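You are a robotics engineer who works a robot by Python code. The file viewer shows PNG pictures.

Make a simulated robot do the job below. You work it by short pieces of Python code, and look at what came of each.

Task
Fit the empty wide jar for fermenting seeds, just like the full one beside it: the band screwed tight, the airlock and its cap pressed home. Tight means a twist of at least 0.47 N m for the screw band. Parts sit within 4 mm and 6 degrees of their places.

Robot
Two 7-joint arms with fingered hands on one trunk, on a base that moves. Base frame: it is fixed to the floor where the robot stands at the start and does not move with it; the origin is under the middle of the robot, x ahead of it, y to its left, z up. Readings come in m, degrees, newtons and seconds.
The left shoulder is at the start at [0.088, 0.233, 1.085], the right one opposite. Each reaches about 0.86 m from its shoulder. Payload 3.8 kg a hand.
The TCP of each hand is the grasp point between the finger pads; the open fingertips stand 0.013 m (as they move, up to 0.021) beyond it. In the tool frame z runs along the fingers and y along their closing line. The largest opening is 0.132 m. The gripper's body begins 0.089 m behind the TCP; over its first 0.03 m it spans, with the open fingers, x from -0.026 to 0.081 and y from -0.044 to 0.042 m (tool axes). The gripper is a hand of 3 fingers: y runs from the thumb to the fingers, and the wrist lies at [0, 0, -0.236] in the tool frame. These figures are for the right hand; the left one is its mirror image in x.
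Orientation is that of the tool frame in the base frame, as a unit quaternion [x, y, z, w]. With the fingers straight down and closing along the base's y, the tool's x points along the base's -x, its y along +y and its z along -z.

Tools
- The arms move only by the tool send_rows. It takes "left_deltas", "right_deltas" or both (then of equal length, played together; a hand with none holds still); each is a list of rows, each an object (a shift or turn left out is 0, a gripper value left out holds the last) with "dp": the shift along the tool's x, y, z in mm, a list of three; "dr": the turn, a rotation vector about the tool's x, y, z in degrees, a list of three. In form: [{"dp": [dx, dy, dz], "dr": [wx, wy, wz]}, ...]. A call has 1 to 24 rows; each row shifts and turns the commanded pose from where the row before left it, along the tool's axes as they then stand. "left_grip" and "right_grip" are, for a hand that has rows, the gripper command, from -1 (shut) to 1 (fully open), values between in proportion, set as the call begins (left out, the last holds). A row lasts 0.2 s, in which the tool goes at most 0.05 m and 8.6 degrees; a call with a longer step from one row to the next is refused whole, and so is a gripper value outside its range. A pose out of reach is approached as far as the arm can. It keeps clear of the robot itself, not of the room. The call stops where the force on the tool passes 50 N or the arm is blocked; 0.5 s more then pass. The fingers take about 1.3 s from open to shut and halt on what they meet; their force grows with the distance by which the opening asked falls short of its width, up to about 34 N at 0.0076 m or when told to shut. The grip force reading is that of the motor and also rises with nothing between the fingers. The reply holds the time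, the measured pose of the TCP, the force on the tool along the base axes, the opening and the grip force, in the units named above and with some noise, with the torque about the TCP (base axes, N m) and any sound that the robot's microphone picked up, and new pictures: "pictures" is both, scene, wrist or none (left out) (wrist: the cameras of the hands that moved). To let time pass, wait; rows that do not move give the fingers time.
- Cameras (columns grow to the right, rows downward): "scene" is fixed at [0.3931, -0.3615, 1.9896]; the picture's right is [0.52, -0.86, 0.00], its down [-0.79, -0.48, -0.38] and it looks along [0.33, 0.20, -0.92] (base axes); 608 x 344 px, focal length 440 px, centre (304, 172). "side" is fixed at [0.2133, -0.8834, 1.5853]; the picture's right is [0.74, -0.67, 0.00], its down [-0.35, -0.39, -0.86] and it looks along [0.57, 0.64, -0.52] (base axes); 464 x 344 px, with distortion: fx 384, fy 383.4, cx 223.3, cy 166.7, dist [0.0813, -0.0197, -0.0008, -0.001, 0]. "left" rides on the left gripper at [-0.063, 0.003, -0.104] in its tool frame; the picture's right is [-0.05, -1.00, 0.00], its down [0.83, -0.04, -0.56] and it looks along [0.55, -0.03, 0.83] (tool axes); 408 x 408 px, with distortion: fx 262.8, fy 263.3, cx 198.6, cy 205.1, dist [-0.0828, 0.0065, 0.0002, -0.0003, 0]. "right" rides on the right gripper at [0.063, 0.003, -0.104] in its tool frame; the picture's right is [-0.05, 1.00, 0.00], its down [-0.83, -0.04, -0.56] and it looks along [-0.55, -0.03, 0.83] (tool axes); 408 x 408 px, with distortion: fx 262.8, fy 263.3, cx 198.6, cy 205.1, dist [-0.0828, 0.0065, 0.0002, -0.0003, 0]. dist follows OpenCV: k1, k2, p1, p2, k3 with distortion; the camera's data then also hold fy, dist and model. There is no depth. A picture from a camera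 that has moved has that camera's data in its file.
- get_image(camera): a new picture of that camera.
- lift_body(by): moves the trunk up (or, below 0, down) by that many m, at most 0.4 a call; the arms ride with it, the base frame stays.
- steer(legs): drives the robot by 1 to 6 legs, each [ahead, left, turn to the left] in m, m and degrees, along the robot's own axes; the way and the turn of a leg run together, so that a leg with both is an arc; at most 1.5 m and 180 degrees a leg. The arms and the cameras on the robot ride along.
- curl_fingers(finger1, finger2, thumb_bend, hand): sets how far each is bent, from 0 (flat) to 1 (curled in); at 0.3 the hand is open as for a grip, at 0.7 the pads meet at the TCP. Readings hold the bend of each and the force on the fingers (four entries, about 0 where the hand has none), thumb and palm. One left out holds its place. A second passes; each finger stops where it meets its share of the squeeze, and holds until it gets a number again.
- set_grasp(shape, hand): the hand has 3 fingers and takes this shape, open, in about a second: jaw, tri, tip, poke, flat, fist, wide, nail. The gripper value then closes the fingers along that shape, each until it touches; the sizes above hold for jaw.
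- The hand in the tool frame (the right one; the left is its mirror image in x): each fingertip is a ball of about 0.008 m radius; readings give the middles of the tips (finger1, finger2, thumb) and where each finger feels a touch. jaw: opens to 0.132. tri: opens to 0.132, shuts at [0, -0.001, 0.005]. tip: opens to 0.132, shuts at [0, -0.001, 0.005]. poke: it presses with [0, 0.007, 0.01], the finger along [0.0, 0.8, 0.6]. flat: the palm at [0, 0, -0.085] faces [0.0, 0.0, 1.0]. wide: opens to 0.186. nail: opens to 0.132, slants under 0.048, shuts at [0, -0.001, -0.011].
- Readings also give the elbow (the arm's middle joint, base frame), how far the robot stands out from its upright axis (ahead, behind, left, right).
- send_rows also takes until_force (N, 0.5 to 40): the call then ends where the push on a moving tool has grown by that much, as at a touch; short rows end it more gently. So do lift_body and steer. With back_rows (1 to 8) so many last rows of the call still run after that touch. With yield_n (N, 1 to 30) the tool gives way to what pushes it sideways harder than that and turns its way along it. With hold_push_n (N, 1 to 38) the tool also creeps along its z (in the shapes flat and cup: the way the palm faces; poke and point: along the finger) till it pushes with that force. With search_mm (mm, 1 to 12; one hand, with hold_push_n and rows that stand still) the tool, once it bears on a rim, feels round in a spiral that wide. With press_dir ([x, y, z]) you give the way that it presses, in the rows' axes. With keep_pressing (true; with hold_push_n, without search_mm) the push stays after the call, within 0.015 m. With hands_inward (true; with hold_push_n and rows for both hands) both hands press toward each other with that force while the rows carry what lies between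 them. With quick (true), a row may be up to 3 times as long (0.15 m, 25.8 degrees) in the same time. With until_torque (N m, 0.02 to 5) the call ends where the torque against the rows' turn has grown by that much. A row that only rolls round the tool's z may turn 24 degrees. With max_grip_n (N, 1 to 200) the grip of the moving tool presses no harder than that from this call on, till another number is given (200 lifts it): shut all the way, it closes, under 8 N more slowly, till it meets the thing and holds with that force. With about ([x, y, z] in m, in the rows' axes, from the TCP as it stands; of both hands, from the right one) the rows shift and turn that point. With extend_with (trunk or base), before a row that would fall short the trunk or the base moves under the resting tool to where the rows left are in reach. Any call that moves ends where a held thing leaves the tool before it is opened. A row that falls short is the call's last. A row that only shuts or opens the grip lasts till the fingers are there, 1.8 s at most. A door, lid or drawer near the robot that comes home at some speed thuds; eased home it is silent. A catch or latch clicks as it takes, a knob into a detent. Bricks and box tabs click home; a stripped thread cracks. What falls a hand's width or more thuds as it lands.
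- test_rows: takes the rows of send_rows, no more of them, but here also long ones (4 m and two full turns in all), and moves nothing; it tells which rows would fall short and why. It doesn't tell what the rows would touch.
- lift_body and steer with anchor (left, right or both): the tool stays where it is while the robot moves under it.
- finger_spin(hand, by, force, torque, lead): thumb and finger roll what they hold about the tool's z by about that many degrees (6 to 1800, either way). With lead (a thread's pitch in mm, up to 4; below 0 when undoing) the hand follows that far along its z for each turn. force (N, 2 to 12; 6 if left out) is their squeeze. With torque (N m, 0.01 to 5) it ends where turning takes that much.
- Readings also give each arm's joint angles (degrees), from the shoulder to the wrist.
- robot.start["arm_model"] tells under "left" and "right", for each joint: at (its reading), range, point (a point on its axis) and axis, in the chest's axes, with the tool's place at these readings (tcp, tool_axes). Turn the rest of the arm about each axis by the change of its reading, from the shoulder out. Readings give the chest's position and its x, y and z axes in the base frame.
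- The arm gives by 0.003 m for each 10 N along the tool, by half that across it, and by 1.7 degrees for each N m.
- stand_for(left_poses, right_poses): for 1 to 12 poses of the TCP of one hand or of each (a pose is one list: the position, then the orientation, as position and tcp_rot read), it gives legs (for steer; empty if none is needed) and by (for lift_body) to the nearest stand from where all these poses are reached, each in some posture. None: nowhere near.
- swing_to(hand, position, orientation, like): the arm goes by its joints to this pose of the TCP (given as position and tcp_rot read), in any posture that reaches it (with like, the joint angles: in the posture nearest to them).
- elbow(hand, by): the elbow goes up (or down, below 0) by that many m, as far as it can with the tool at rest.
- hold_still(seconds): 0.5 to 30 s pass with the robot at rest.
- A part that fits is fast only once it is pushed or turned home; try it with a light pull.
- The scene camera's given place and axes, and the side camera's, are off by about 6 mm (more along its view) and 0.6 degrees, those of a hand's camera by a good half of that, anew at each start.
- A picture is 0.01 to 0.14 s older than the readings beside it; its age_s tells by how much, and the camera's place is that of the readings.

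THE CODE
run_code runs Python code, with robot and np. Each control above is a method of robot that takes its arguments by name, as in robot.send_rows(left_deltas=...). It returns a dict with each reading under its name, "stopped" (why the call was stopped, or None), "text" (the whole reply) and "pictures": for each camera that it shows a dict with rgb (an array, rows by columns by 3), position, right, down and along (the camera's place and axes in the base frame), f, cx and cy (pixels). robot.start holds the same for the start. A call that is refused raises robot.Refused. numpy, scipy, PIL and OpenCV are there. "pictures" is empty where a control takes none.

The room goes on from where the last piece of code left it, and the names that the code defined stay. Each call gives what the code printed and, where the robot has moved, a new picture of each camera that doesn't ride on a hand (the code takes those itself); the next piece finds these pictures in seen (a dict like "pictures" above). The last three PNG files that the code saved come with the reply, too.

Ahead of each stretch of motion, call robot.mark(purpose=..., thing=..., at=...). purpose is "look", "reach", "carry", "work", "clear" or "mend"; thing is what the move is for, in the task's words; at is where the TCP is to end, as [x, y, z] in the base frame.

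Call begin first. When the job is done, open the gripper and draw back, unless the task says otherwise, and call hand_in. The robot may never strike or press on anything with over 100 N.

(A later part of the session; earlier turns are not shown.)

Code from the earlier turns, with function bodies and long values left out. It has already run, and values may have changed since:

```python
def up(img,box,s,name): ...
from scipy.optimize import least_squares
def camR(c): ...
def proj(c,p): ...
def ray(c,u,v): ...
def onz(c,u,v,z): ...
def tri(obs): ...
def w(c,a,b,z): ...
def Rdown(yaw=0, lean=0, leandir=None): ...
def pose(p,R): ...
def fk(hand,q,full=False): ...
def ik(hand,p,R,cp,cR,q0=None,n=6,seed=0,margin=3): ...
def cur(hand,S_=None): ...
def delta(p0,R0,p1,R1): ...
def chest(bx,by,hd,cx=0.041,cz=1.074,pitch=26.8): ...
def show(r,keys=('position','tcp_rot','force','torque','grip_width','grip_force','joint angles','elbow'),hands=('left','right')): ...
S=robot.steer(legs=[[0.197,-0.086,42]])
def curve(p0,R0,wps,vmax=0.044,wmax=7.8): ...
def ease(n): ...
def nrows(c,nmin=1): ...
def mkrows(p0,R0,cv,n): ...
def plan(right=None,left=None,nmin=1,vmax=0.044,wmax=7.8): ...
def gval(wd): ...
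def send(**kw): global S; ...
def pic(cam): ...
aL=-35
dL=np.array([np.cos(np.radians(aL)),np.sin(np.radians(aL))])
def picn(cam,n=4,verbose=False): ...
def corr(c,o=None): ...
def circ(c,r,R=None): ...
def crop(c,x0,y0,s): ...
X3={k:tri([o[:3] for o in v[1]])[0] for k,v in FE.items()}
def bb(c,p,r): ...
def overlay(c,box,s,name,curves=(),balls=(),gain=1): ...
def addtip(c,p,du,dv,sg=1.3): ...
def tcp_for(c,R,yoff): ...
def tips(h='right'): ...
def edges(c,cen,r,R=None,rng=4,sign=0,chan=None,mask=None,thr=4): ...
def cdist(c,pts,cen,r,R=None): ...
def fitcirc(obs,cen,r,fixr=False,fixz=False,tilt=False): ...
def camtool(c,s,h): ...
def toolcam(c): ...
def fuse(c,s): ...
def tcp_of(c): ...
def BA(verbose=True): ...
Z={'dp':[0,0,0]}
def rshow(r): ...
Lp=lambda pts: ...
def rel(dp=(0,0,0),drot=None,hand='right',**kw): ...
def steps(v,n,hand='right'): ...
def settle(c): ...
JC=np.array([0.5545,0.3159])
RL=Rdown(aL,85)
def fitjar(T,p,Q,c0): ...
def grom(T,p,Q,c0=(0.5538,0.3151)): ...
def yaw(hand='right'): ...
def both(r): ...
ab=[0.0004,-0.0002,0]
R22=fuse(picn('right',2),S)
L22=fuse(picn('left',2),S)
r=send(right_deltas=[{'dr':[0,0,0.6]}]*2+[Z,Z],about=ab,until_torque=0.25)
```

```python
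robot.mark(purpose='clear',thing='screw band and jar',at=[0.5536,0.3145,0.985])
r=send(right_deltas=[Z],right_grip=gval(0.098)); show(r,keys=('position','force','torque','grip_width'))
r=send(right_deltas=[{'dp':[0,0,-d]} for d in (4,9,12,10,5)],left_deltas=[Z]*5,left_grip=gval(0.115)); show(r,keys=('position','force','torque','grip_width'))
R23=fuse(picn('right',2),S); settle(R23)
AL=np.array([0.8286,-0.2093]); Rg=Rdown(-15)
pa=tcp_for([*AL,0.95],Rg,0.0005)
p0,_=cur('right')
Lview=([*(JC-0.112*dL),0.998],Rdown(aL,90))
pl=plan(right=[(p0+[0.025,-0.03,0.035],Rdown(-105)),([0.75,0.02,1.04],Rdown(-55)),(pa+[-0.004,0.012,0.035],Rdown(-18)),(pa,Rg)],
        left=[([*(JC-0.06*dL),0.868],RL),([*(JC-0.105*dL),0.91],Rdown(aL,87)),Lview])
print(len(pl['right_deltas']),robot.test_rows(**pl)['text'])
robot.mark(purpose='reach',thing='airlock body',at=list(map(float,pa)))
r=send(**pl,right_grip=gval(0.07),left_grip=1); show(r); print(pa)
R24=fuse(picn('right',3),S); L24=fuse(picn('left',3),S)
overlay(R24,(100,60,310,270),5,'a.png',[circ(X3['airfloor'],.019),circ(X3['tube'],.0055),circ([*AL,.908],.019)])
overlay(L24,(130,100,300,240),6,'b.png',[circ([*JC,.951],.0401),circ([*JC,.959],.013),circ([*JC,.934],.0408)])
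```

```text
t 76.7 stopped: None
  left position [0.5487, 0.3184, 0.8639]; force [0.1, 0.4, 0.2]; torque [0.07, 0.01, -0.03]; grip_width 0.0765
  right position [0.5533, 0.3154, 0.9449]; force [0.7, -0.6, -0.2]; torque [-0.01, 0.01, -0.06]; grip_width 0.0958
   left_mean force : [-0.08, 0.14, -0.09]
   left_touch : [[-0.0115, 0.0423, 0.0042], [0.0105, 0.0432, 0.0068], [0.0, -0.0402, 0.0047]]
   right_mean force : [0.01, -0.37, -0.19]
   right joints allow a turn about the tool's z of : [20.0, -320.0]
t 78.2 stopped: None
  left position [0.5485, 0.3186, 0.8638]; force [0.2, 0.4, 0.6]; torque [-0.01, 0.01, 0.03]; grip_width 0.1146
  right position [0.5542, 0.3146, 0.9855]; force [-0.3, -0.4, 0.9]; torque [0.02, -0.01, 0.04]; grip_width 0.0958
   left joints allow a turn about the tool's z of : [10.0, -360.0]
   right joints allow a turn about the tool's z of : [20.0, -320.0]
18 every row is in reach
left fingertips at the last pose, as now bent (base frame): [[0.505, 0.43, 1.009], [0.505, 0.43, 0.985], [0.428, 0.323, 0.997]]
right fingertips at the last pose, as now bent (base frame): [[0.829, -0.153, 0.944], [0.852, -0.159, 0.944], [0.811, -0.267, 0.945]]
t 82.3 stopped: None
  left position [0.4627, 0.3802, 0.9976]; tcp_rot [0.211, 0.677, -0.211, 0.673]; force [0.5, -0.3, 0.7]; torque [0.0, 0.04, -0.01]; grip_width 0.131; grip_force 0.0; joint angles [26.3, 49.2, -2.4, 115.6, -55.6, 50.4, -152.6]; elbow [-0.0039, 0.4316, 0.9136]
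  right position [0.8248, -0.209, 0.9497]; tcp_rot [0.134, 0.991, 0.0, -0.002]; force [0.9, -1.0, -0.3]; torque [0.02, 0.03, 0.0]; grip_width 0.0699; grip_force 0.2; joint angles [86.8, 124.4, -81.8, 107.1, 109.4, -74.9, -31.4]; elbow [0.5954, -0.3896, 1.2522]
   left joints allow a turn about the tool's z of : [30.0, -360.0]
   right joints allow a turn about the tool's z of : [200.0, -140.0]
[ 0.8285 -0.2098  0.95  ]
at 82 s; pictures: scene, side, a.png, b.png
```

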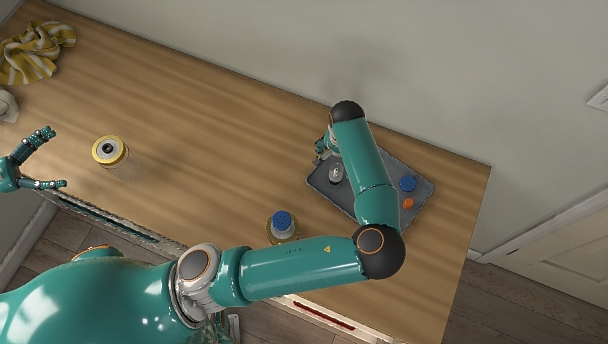

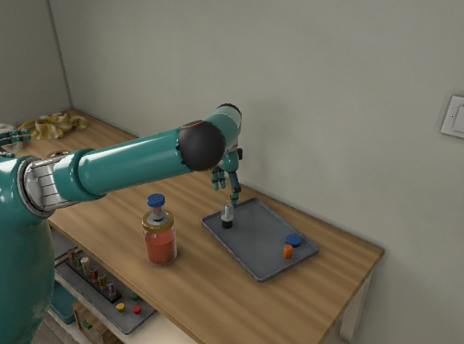

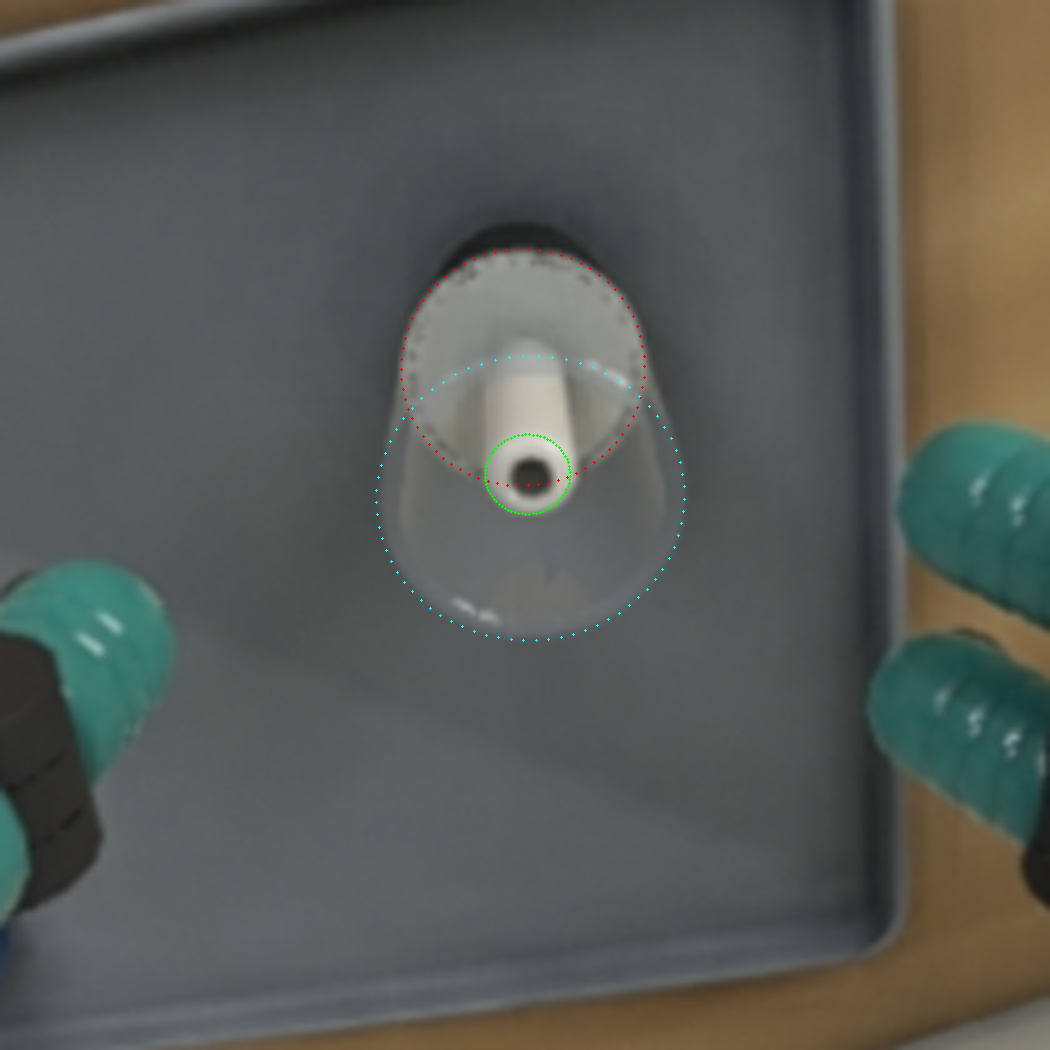

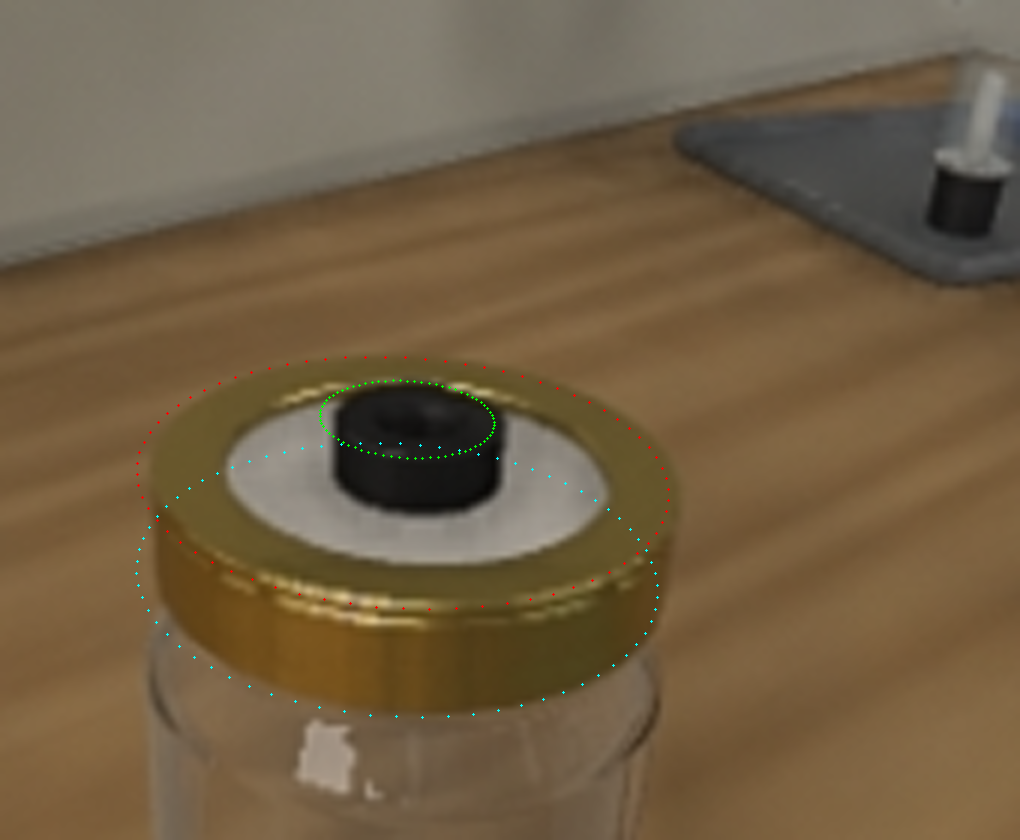

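```python
settle(R24); p24,Q24=tcp_of(R24)
tube=onz(corr(R24),100+531/5,60+476/5,0.8985); print(tube,p24)
AL=(tube[:2]+X3['airfloor'][:2])/2
pg=tcp_for([*AL,0.884],Rg,0.0008)
robot.mark(purpose='reach',thing='airlock body',at=list(map(float,pg)))
r=send(**plan(right=[(pg+[0,0,0.04],Rg),(pg,Rg)],vmax=0.013),right_grip=gval(0.058)); rshow(r); print(pg)
R25=fuse(picn('right',2),S); T25=toolcam(R25); p25,Q25=tcp_of(R25)
a0=Q25.inv().apply(np.array([*AL,.8573])-p25); print(p25,a0)
overlay(T25,(100,90,310,320),4.5,'a.png',[circ(a0,.019),circ(a0-[0,0,.0412],.0058),circ(a0-[0,0,.05],.019)],[(p,.008) for p in S['right_fingertips']])
```

```text
[ 0.8286 -0.209   0.8985] [ 0.8252 -0.2091  0.949 ]
t 84.1 stopped: None
  right position [0.8299, -0.2113, 0.8851]; tcp_rot [0.131, 0.991, 0.002, -0.002]; force [0.3, -0.3, 0.5]; torque [0.02, 0.0, 0.01]; grip_width 0.0583; grip_force 0.1; finger forces [0.0, 0.0, 0.0, 0.0, 0.0, 0.1]
   right joints allow a turn about the tool's z of : [200.0, -140.0]
[ 0.8285 -0.2099  0.884 ]
[ 0.8301 -0.2111  0.8849] [0.0017 0.0015 0.0276]
at 84 s; pictures: scene, side, a.png
```

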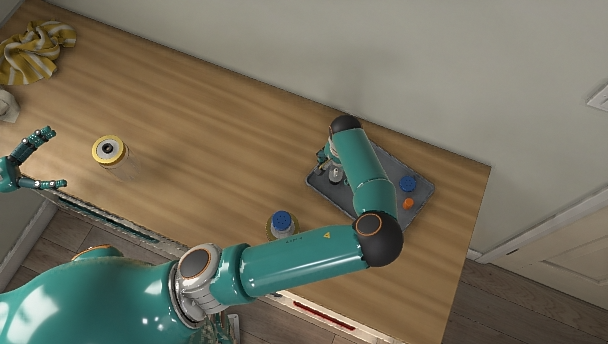

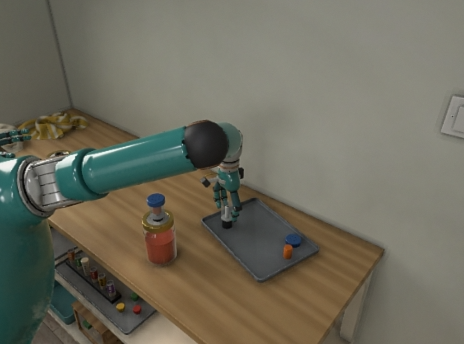

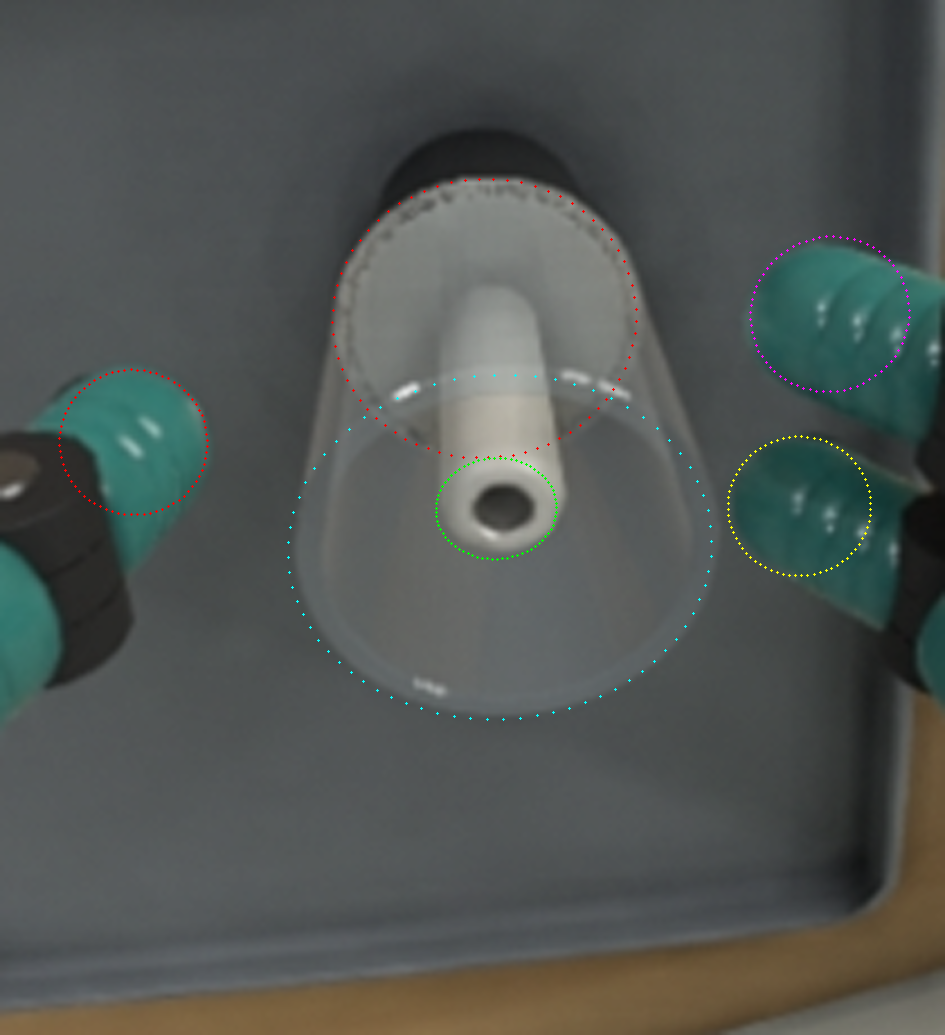

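```python
r=send(right_deltas=[{'dp':[1.2,0.7,0.4]},{'dp':[0.7,0.4,0.3]},Z,Z,Z,Z,Z],right_grip=-1,max_grip_n=22); rshow(r); print(r['right_fingertips'])
R26=fuse(picn('right',1),S); up(R26['rgb'],(100,90,310,320),4.5,'a.png')
if 0.025<r['right_grip_width']<0.042:
    robot.mark(purpose='carry',thing='airlock body',at=[0.8285,-0.21,0.935])
    r=send(right_deltas=[{'dp':[0,0,-d]} for d in (2,4,7,9,10,10,8)]); rshow(r); print(r['right_fingertips'])
    R27=fuse(picn('right',2),S); up(R27['rgb'],(100,60,310,320),4,'b.png')
    L27=fuse(picn('left',2),S); up(L27['rgb'],(255,65,335,155),11,'c.png')
```

```text
t 86.0 stopped: None
  right position [0.828, -0.2103, 0.8833]; tcp_rot [0.131, 0.991, 0.002, -0.002]; force [-0.4, 0.0, -0.1]; torque [-0.03, 0.01, 0.05]; grip_width 0.0302; grip_force 16.3; finger forces [6.1, 6.6, 0.0, 0.0, 12.7, 0.0]
   left_mean force : [0.06, 0.01, -0.31]
   right_mean force : [0.0, 0.06, 0.05]
   right_touch : [[0.0088, 0.0168, 0.0042], [-0.0075, 0.018, 0.0049], [-0.0013, -0.0179, 0.0042]]
   right joints allow a turn about the tool's z of : [200.0, -140.0]
[[0.0124, 0.0223, 0.0056], [-0.0112, 0.0232, 0.0049], [-0.0001, -0.0245, 0.0036]]
t 87.9 stopped: None
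  right position [0.8285, -0.2107, 0.933]; tcp_rot [0.131, 0.991, 0.002, -0.002]; force [0.1, 0.1, 0.8]; torque [0.0, -0.02, -0.02]; grip_width 0.0304; grip_force 22.1; finger forces [9.6, 10.3, 0.0, 0.0, 19.3, 0.1]
   right_touch : [[0.0092, 0.0165, 0.0045], [-0.0077, 0.0186, 0.0054], [-0.0009, -0.0178, 0.0037]]
   right joints allow a turn about the tool's z of : [200.0, -140.0]
[[0.0119, 0.0214, 0.0046], [-0.0122, 0.0225, 0.0047], [-0.0004, -0.0226, 0.003]]
at 88 s; pictures: scene, side, a.png, b.png, c.png
```

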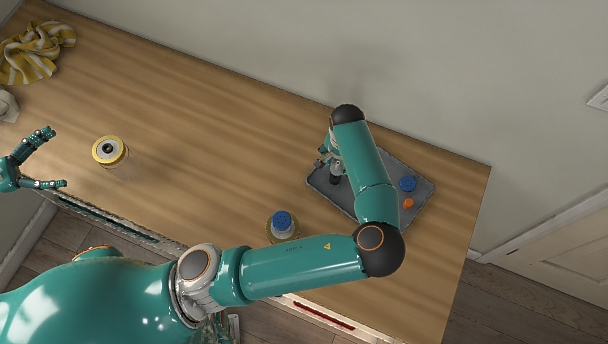

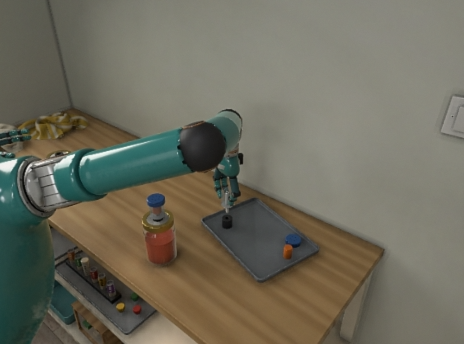

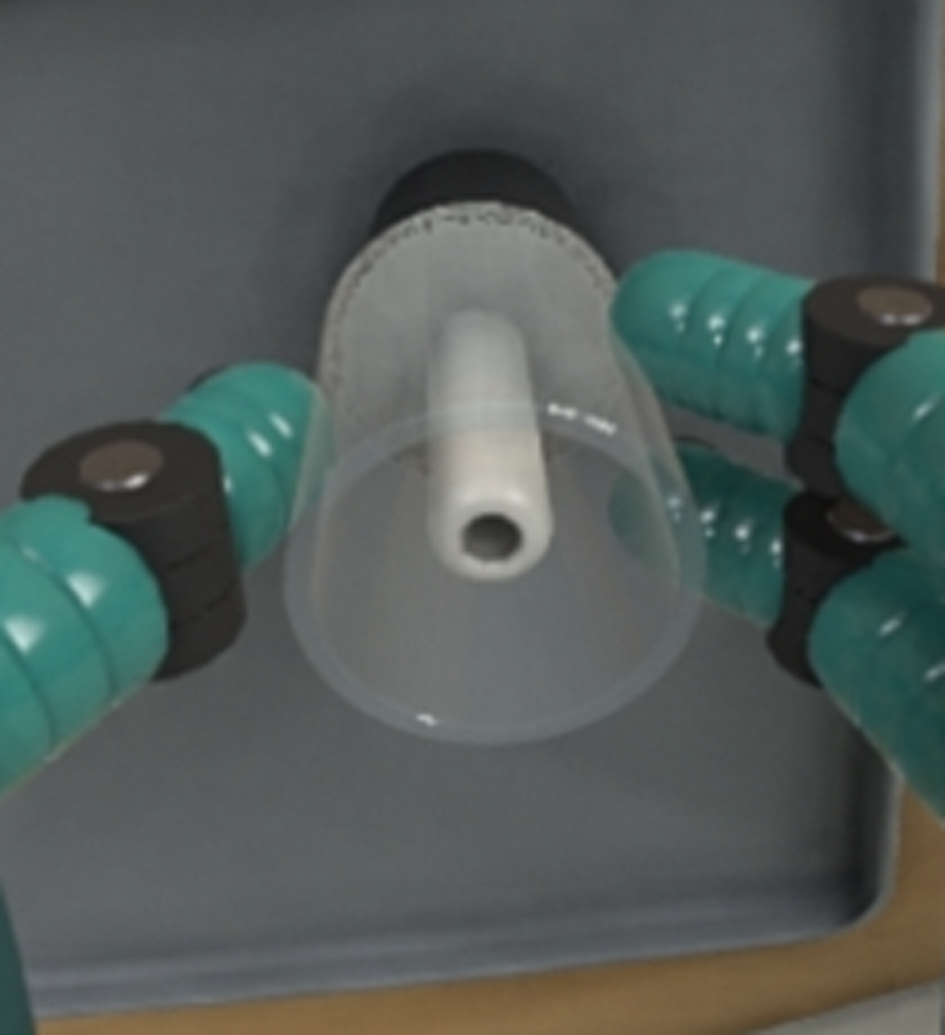

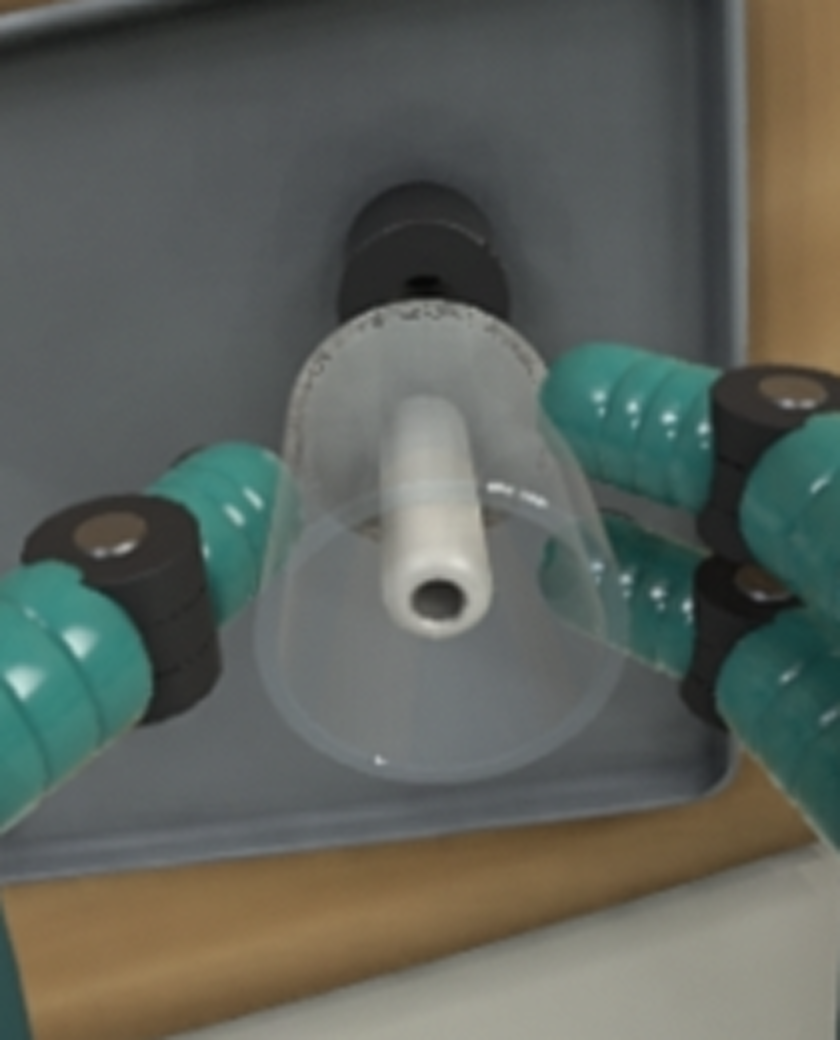

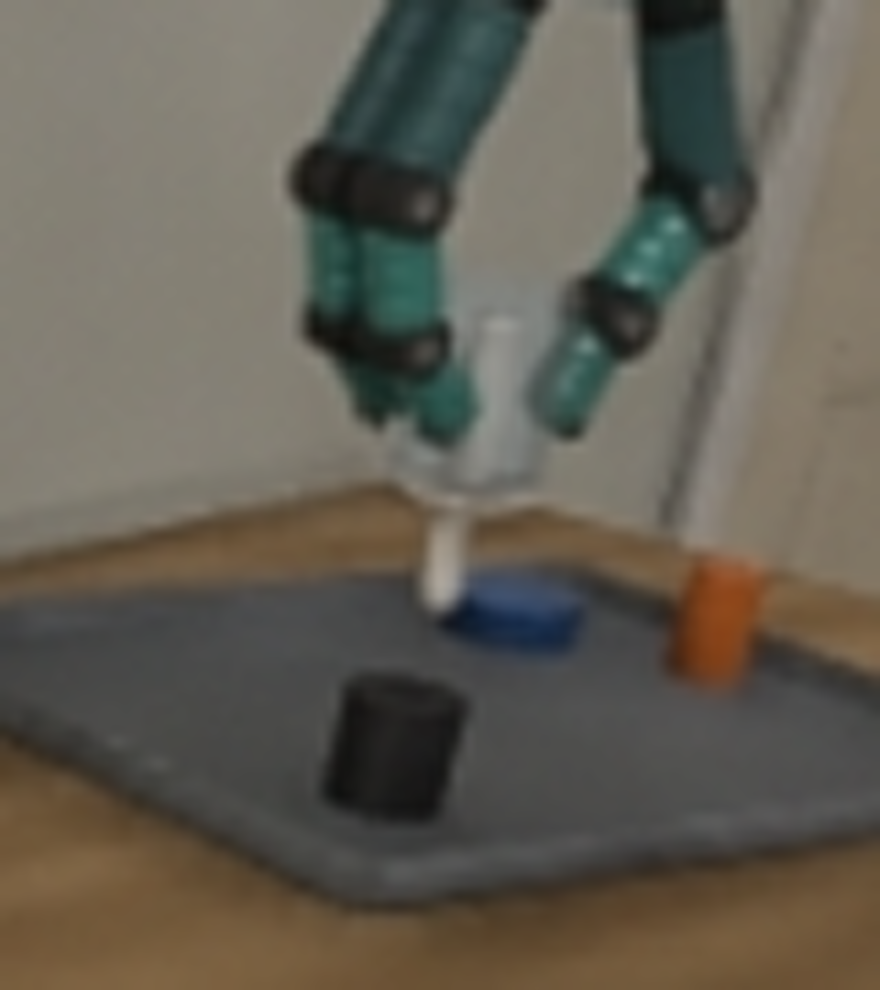

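```python
p23,Q23=tcp_of(R23); fg=grom(toolcam(R23),p23,Q23,(0.5535,0.3145)); G=p23+Q23.apply(fg[0]); print(G,fg)
u,v=bb(corr(R23),G,.013)
print(tri([(corr(R23),u,v),(corr(L24),130+420/6,100+421/6)]))
settle(R27)
Rj=Rdown(15)
pt=np.array([G[0],G[1],1.031])-Rj.apply([0.0,0.001,0])
pl=plan(right=[([0.82,-0.18,0.995],Rdown(-12)),([0.75,0.04,1.065],Rdown(0)),([0.59,0.28,1.06],Rdown(13)),(pt,Rj)])
print(len(pl['right_deltas']),robot.test_rows(**pl)['text'])
robot.mark(purpose='carry',thing='airlock body to the grommet',at=list(map(float,pt)))
r=send(**pl); show(r); print(pt)
R28=fuse(picn('right',3),S); L28=fuse(picn('left',4),S); p28,Q28=tcp_of(R28); print(p28)
overlay(R28,(120,70,290,270),5,'a.png',[circ(G,.013),circ(p28+Q28.apply([0,.001,.026]),.019),circ(p28+Q28.apply([0,.001,-.015]),.0058)])
overlay(L28,(150,30,260,200),6,'b.png',[circ(G,.013),circ(p28+Q28.apply([0,.001,.026]),.019),circ(p28+Q28.apply([0,.001,.056]),.0055)])
```

```text
[0.5544 0.3152 0.959 ] (array([0.0002, 0.0002, 0.026 ]), np.float64(0.012889086970675322), array([0., 0.]), 0.050674834911603864)
(array([0.5542, 0.3146, 0.958 ]), [0.7, 0.7])
18 every row is in reach
right fingertips at the last pose, as now bent (base frame): [[0.534, 0.33, 1.023], [0.557, 0.337, 1.023], [0.557, 0.291, 1.025]]
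t 91.9 stopped: None
  left position [0.4627, 0.3803, 0.9975]; tcp_rot [0.21, 0.677, -0.21, 0.673]; force [-0.3, 0.4, 0.1]; torque [0.0, 0.01, 0.01]; grip_width 0.131; grip_force 0.1; joint angles [26.2, 49.1, -2.5, 115.4, -55.6, 50.5, -152.8]; elbow [-0.004, 0.4295, 0.9114]
  right position [0.5516, 0.314, 1.0279]; tcp_rot [-0.132, 0.991, -0.004, 0.002]; force [1.1, -0.5, -0.5]; torque [-0.02, 0.01, 0.0]; grip_width 0.0304; grip_force 22.1; joint angles [116.5, 35.6, -67.6, 86.9, 100.4, -99.8, 14.6]; elbow [0.6744, 0.0468, 1.2132]
   right_touch : [[0.009, 0.0167, 0.0045], [-0.0096, 0.0177, 0.0055], [-0.0009, -0.0169, 0.0024]]
   right joints allow a turn about the tool's z of : [160.0, -180.0]
[0.5547 0.3142 1.031 ]
[0.5514 0.3143 1.0277]
at 92 s; pictures: scene, side, a.png, b.png
```

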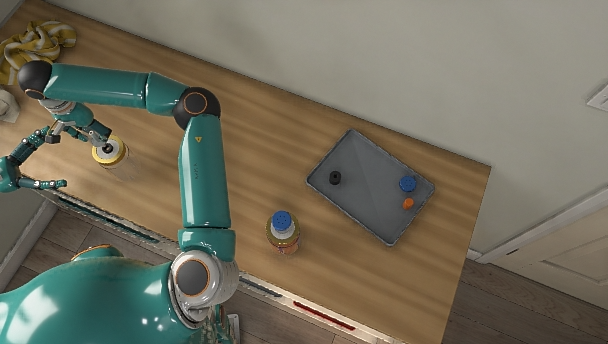

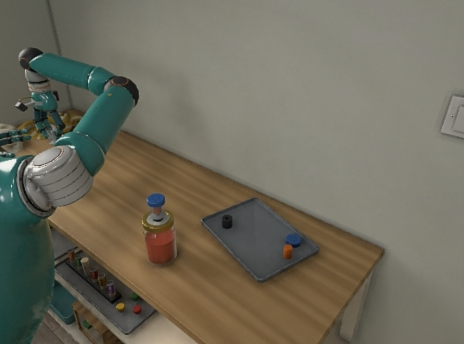

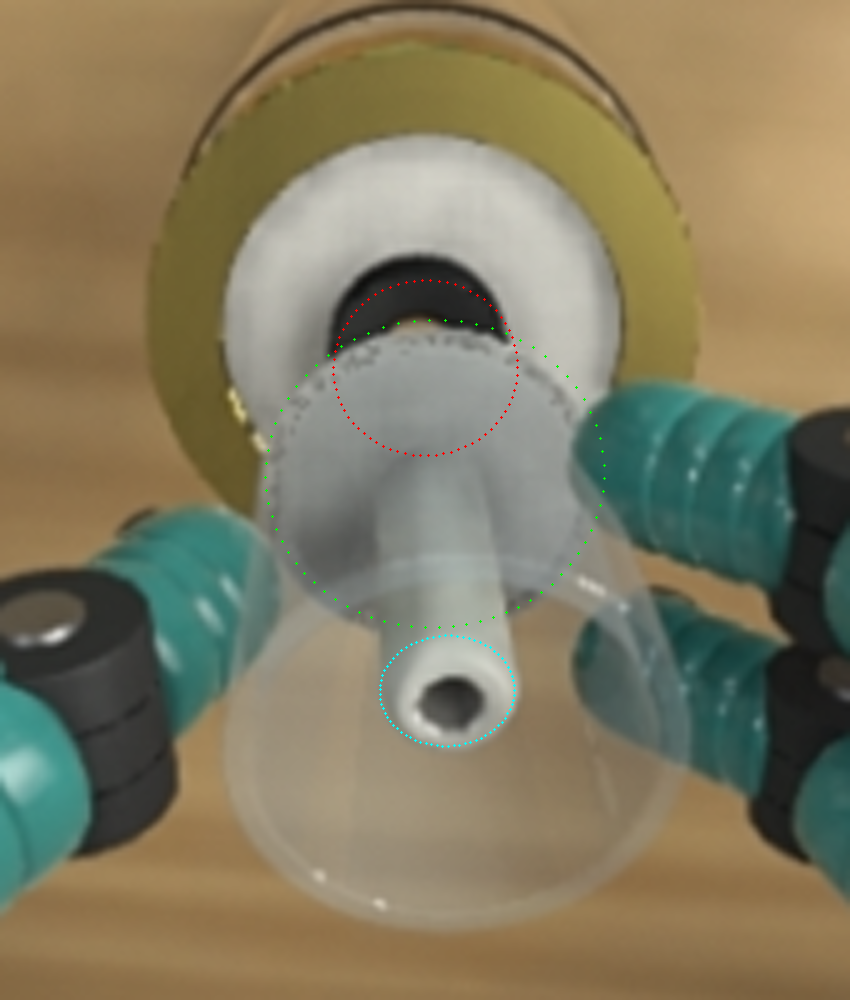

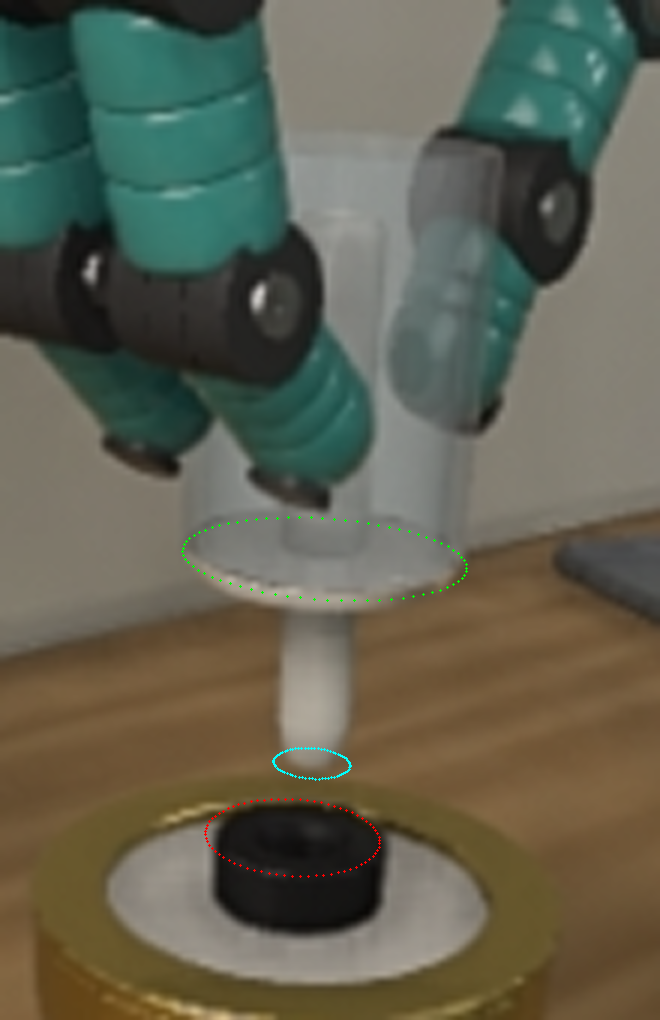

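```python
Rq=lambda x,y:(corr(R28),120+x/5,70+y/5); Lq=lambda x,y:(corr(L28),150+x/6,30+y/6)
def tribb(obs,r,p0):
    s=least_squares(lambda p:np.concatenate([bb(c,p,r)-[u,v] for c,u,v in obs]),p0,x_scale=.001); return s.x,s.fun.round(2)
top=tribb([Rq(450,701),Lq(343,214)],0.004,p28); flo=tribb([Rq(432,477),Lq(325,559)],.019,p28); print('tube',top,'floor',flo)
eg=edges(R28,G-[0,0,.01],.013,sign=1,rng=5,mask=lambda q:q[1]<136); 
elb=edges(L28,G-[0,0,.01]+[-.0005,-.0007,0],.013,sign=1,rng=4,mask=lambda q:q[1]>178.5)
gb=fitcirc([(R28,eg),(L28,elb)],G-[0,0,.01],.013,fixr=True); print('grommet base',len(eg),len(elb),gb)
ebi=edges(R28,[*G[:2],.951],.0286,sign=-1,rng=6,chan=[0,0,1],mask=lambda q:q[1]<140); print('band inner',fitcirc([(R28,ebi)],np.array([*G[:2],.951]),.0286,fixz=True))
ax=(flo[0]-top[0]);ax/=np.linalg.norm(ax); tip=flo[0]+ax*0.030; print('axis',ax,'tip',tip,'L px',(proj(corr(L28),tip)[0]-[150,30])*6)
overlay(L28,(165,110,240,195),12,'b.png',[circ(gb[0],.013),circ(gb[0]+[0,0,.01],.013),circ(tip,.005),np.array([gb[0]+[0,0,z] for z in np.arange(0.01,.06,.002)])])
```

```text
tube (array([0.5513, 0.3157, 1.0437]), array([0.02, 0.04, 0.06, 0.04])) floor (array([0.5517, 0.3148, 1.0016]), array([-0.03, -0.06, -0.09, -0.04]))
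grommet base 32 39 (array([0.554 , 0.314 , 0.9493]), 0.013, array([0., 0.]), 0.07021430671373023)
band inner (array([0.553 , 0.3144, 0.951 ]), np.float64(0.02883663185049303), array([0., 0.]), 0.06984266628915889)
axis [ 0.0094 -0.021  -0.9997] tip [0.552  0.3141 0.9717] L px [313.3849 761.4732]
at 92 s; pictures: b.png
```

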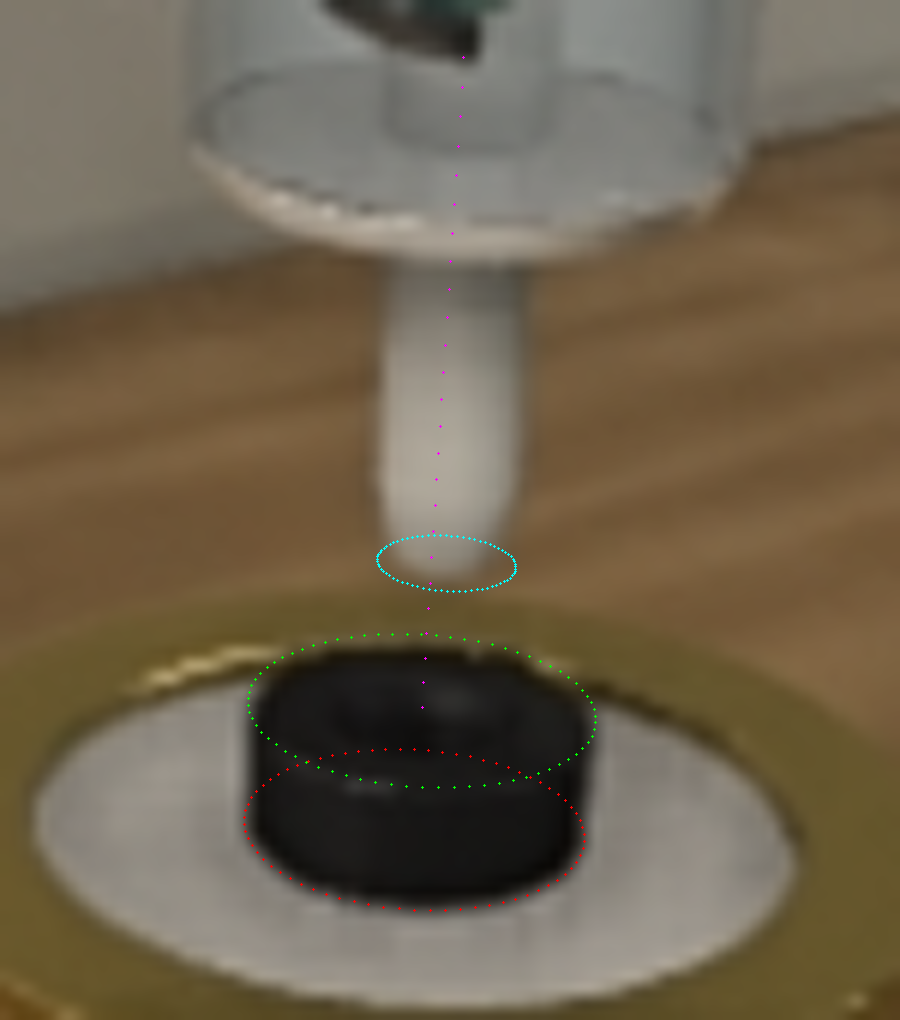

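```python
settle(R28)
robot.mark(purpose='carry',thing='airlock stem into the grommet',at=[0.554,0.313,0.99])
r=send(**rel([0.0025,-0.0012,-0.010],[1.2,0.5,0],vmax=0.004)); rshow(r)
L29=fuse(picn('left',3),S)
overlay(L29,(165,110,240,195),12,'b.png',[circ(gb[0],.013),np.array([gb[0]+[0,0,z] for z in np.arange(0.01,.06,.002)])])
R29=fuse(picn('right',2),S); p29,Q29=tcp_of(R29); print(p29)
ebi=edges(R29,[*G[:2],.951],.0286,sign=-1,rng=6,chan=[0,0,1],mask=lambda q:q[1]<140); print('band inner',fitcirc([(R29,ebi)],np.array([*G[:2],.951]),.0286,fixz=True))
print('tip',p29+Q29.apply(Q28.inv().apply(tip-p28)))
```

```text
t 93.0 stopped: None
  right position [0.5534, 0.3115, 1.0206]; tcp_rot [-0.132, 0.991, 0.009, -0.002]; force [-0.4, 0.4, -0.2]; torque [0.0, 0.04, 0.01]; grip_width 0.0304; grip_force 21.9; finger forces [9.9, 10.8, 0.1, 0.0, 19.0, 0.0]
   right_touch : [[0.0095, 0.0184, 0.0049], [-0.0087, 0.018, 0.0052], [-0.0015, -0.0168, 0.0028]]
   right joints allow a turn about the tool's z of : [160.0, -180.0]
[0.5532 0.3123 1.0195]
band inner (array([0.5535, 0.3152, 0.951 ]), np.float64(0.029096754898573614), array([0., 0.]), 0.06992120807222577)
tip [0.5531 0.3136 0.9634]
at 93 s; pictures: scene, side, b.png
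```

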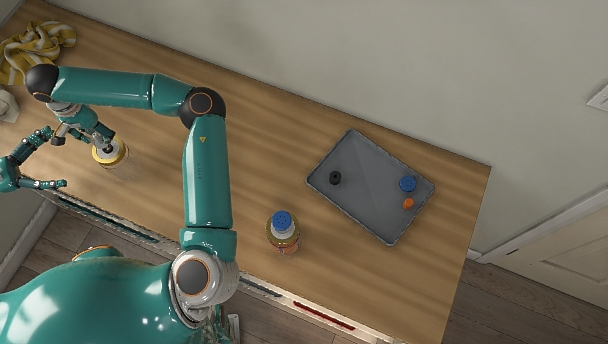

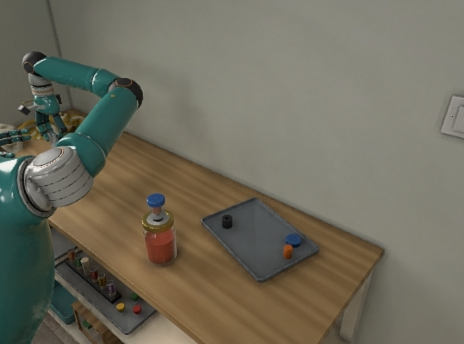

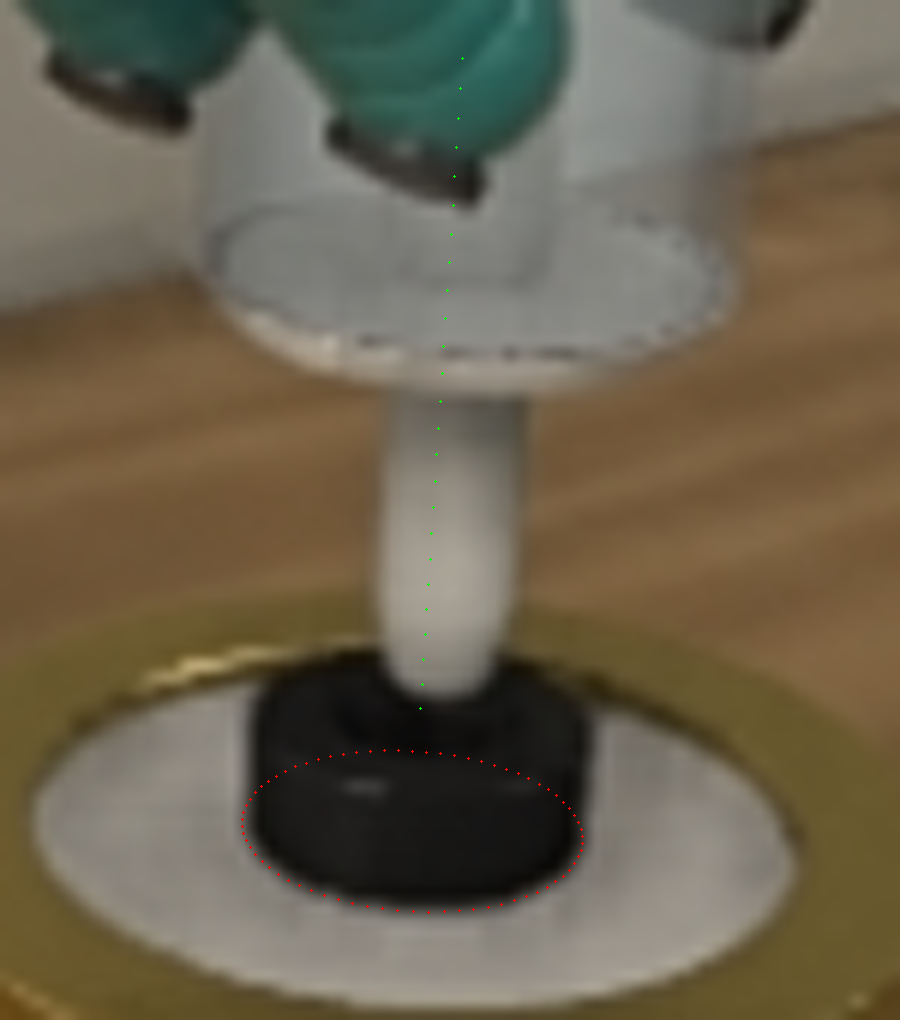

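```python
robot.mark(purpose='work',thing='airlock (press it home in the grommet)',at=[0.5543,0.3132,0.987])
r=send(right_deltas=steps([0.55,0.55,-1.0],2)+steps([0,0,-1.7],21),until_force=5); rshow(r)
L30=fuse(picn('left',3),S)
overlay(L30,(155,80,250,200),9,'b.png',[circ(gb[0],.013),np.array([gb[0]+[0,0,z] for z in np.arange(0.01,.07,.002)])])
```

```text
t 97.9 stopped: stopped in row 22 (right hand): the force on the tool changed by as much as was asked; the commanded pose now lies on the row's line, as far along as the tool got
  right position [0.5531, 0.313, 0.988]; tcp_rot [-0.133, 0.991, 0.008, -0.003]; force [-0.6, 0.4, 1.7]; torque [-0.04, -0.04, -0.02]; grip_width 0.0306; grip_force 21.9; finger forces [11.7, 11.0, 0.0, 0.0, 20.8, 0.0]
   right_touch : [[0.0095, 0.0159, 0.0043], [-0.0096, 0.018, 0.0057], [-0.0006, -0.0161, 0.0041]]
   right joints allow a turn about the tool's z of : [160.0, -180.0]
   heard : snap
   stopped in row 22 (right hand) : the force on the tool changed by as much as was asked; the commanded pose now lies on the row's line, as far along as the tool got
at 98 s; pictures: scene, side, b.png
```

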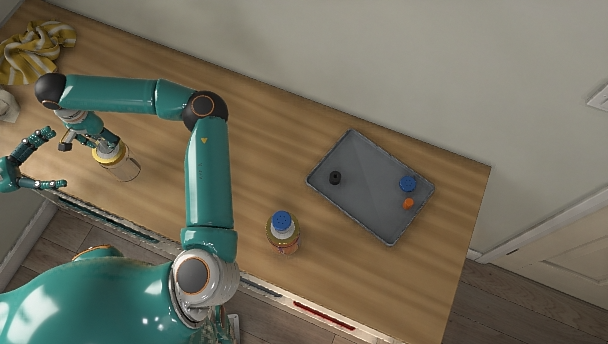

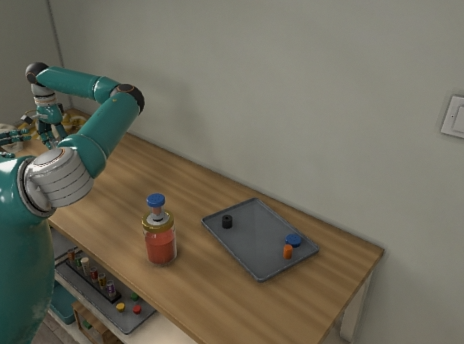

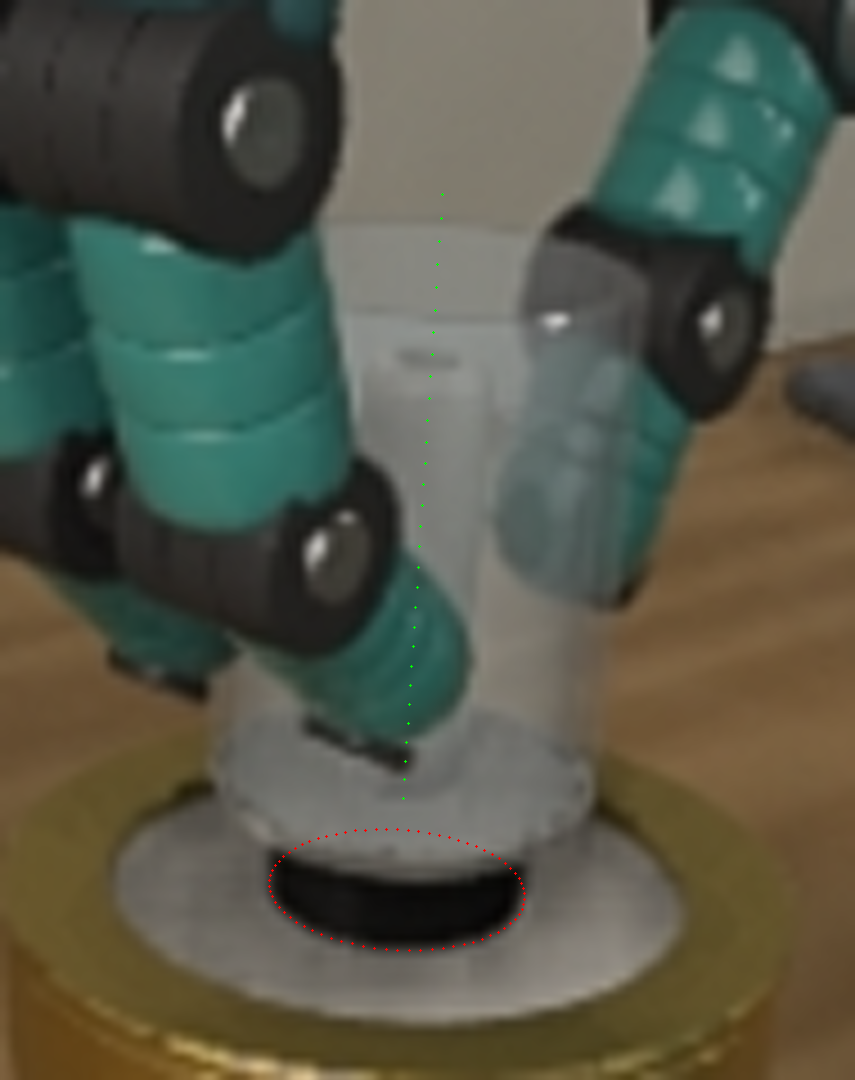

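```python
z0=S['right_position'][2]
r=send(right_deltas=[Z]*5,hold_push_n=14); rshow(r)
La=picn('left',2)
r=send(right_deltas=steps([0,0,0.9],10),until_force=15.5) if S['right_force'][2]>8 else send(right_deltas=steps([0,0,0.6],3)+[Z]*3)
rshow(r)
Lb_=picn('left',2)
im=np.hstack([La['rgb'][80:240,150:260],Lb_['rgb'][80:240,150:260]]); up(im,(0,0,220,160),6,'b.png')
```

```text
t 99.0 stopped: None
  right position [0.5529, 0.3139, 0.987]; tcp_rot [-0.133, 0.991, 0.011, -0.003]; force [-2.3, 0.0, 14.2]; torque [-0.03, -0.03, -0.03]; grip_width 0.0309; grip_force 22.5; finger forces [13.0, 12.0, 0.0, 0.0, 23.0, 0.0]
   left_mean force : [-0.14, 0.0, -0.03]
   right_mean force : [-1.92, 0.01, 10.53]
   right_touch : [[0.0097, 0.0159, 0.0033], [-0.0096, 0.0178, 0.0045], [-0.0007, -0.0178, 0.0025]]
   right joints allow a turn about the tool's z of : [160.0, -180.0]
t 101.4 stopped: None
  right position [0.5546, 0.3127, 0.988]; tcp_rot [-0.132, 0.991, 0.007, -0.003]; force [-0.2, -0.5, -2.6]; torque [-0.05, -0.01, -0.04]; grip_width 0.0308; grip_force 21.7; finger forces [11.2, 11.3, 0.1, 0.0, 20.7, 0.0]
   right_touch : [[0.0088, 0.016, 0.0042], [-0.0087, 0.0177, 0.0047], [-0.001, -0.0183, 0.0039]]
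   right joints allow a turn about the tool's z of : [160.0, -180.0]
at 101 s; pictures: scene, side, b.png
```

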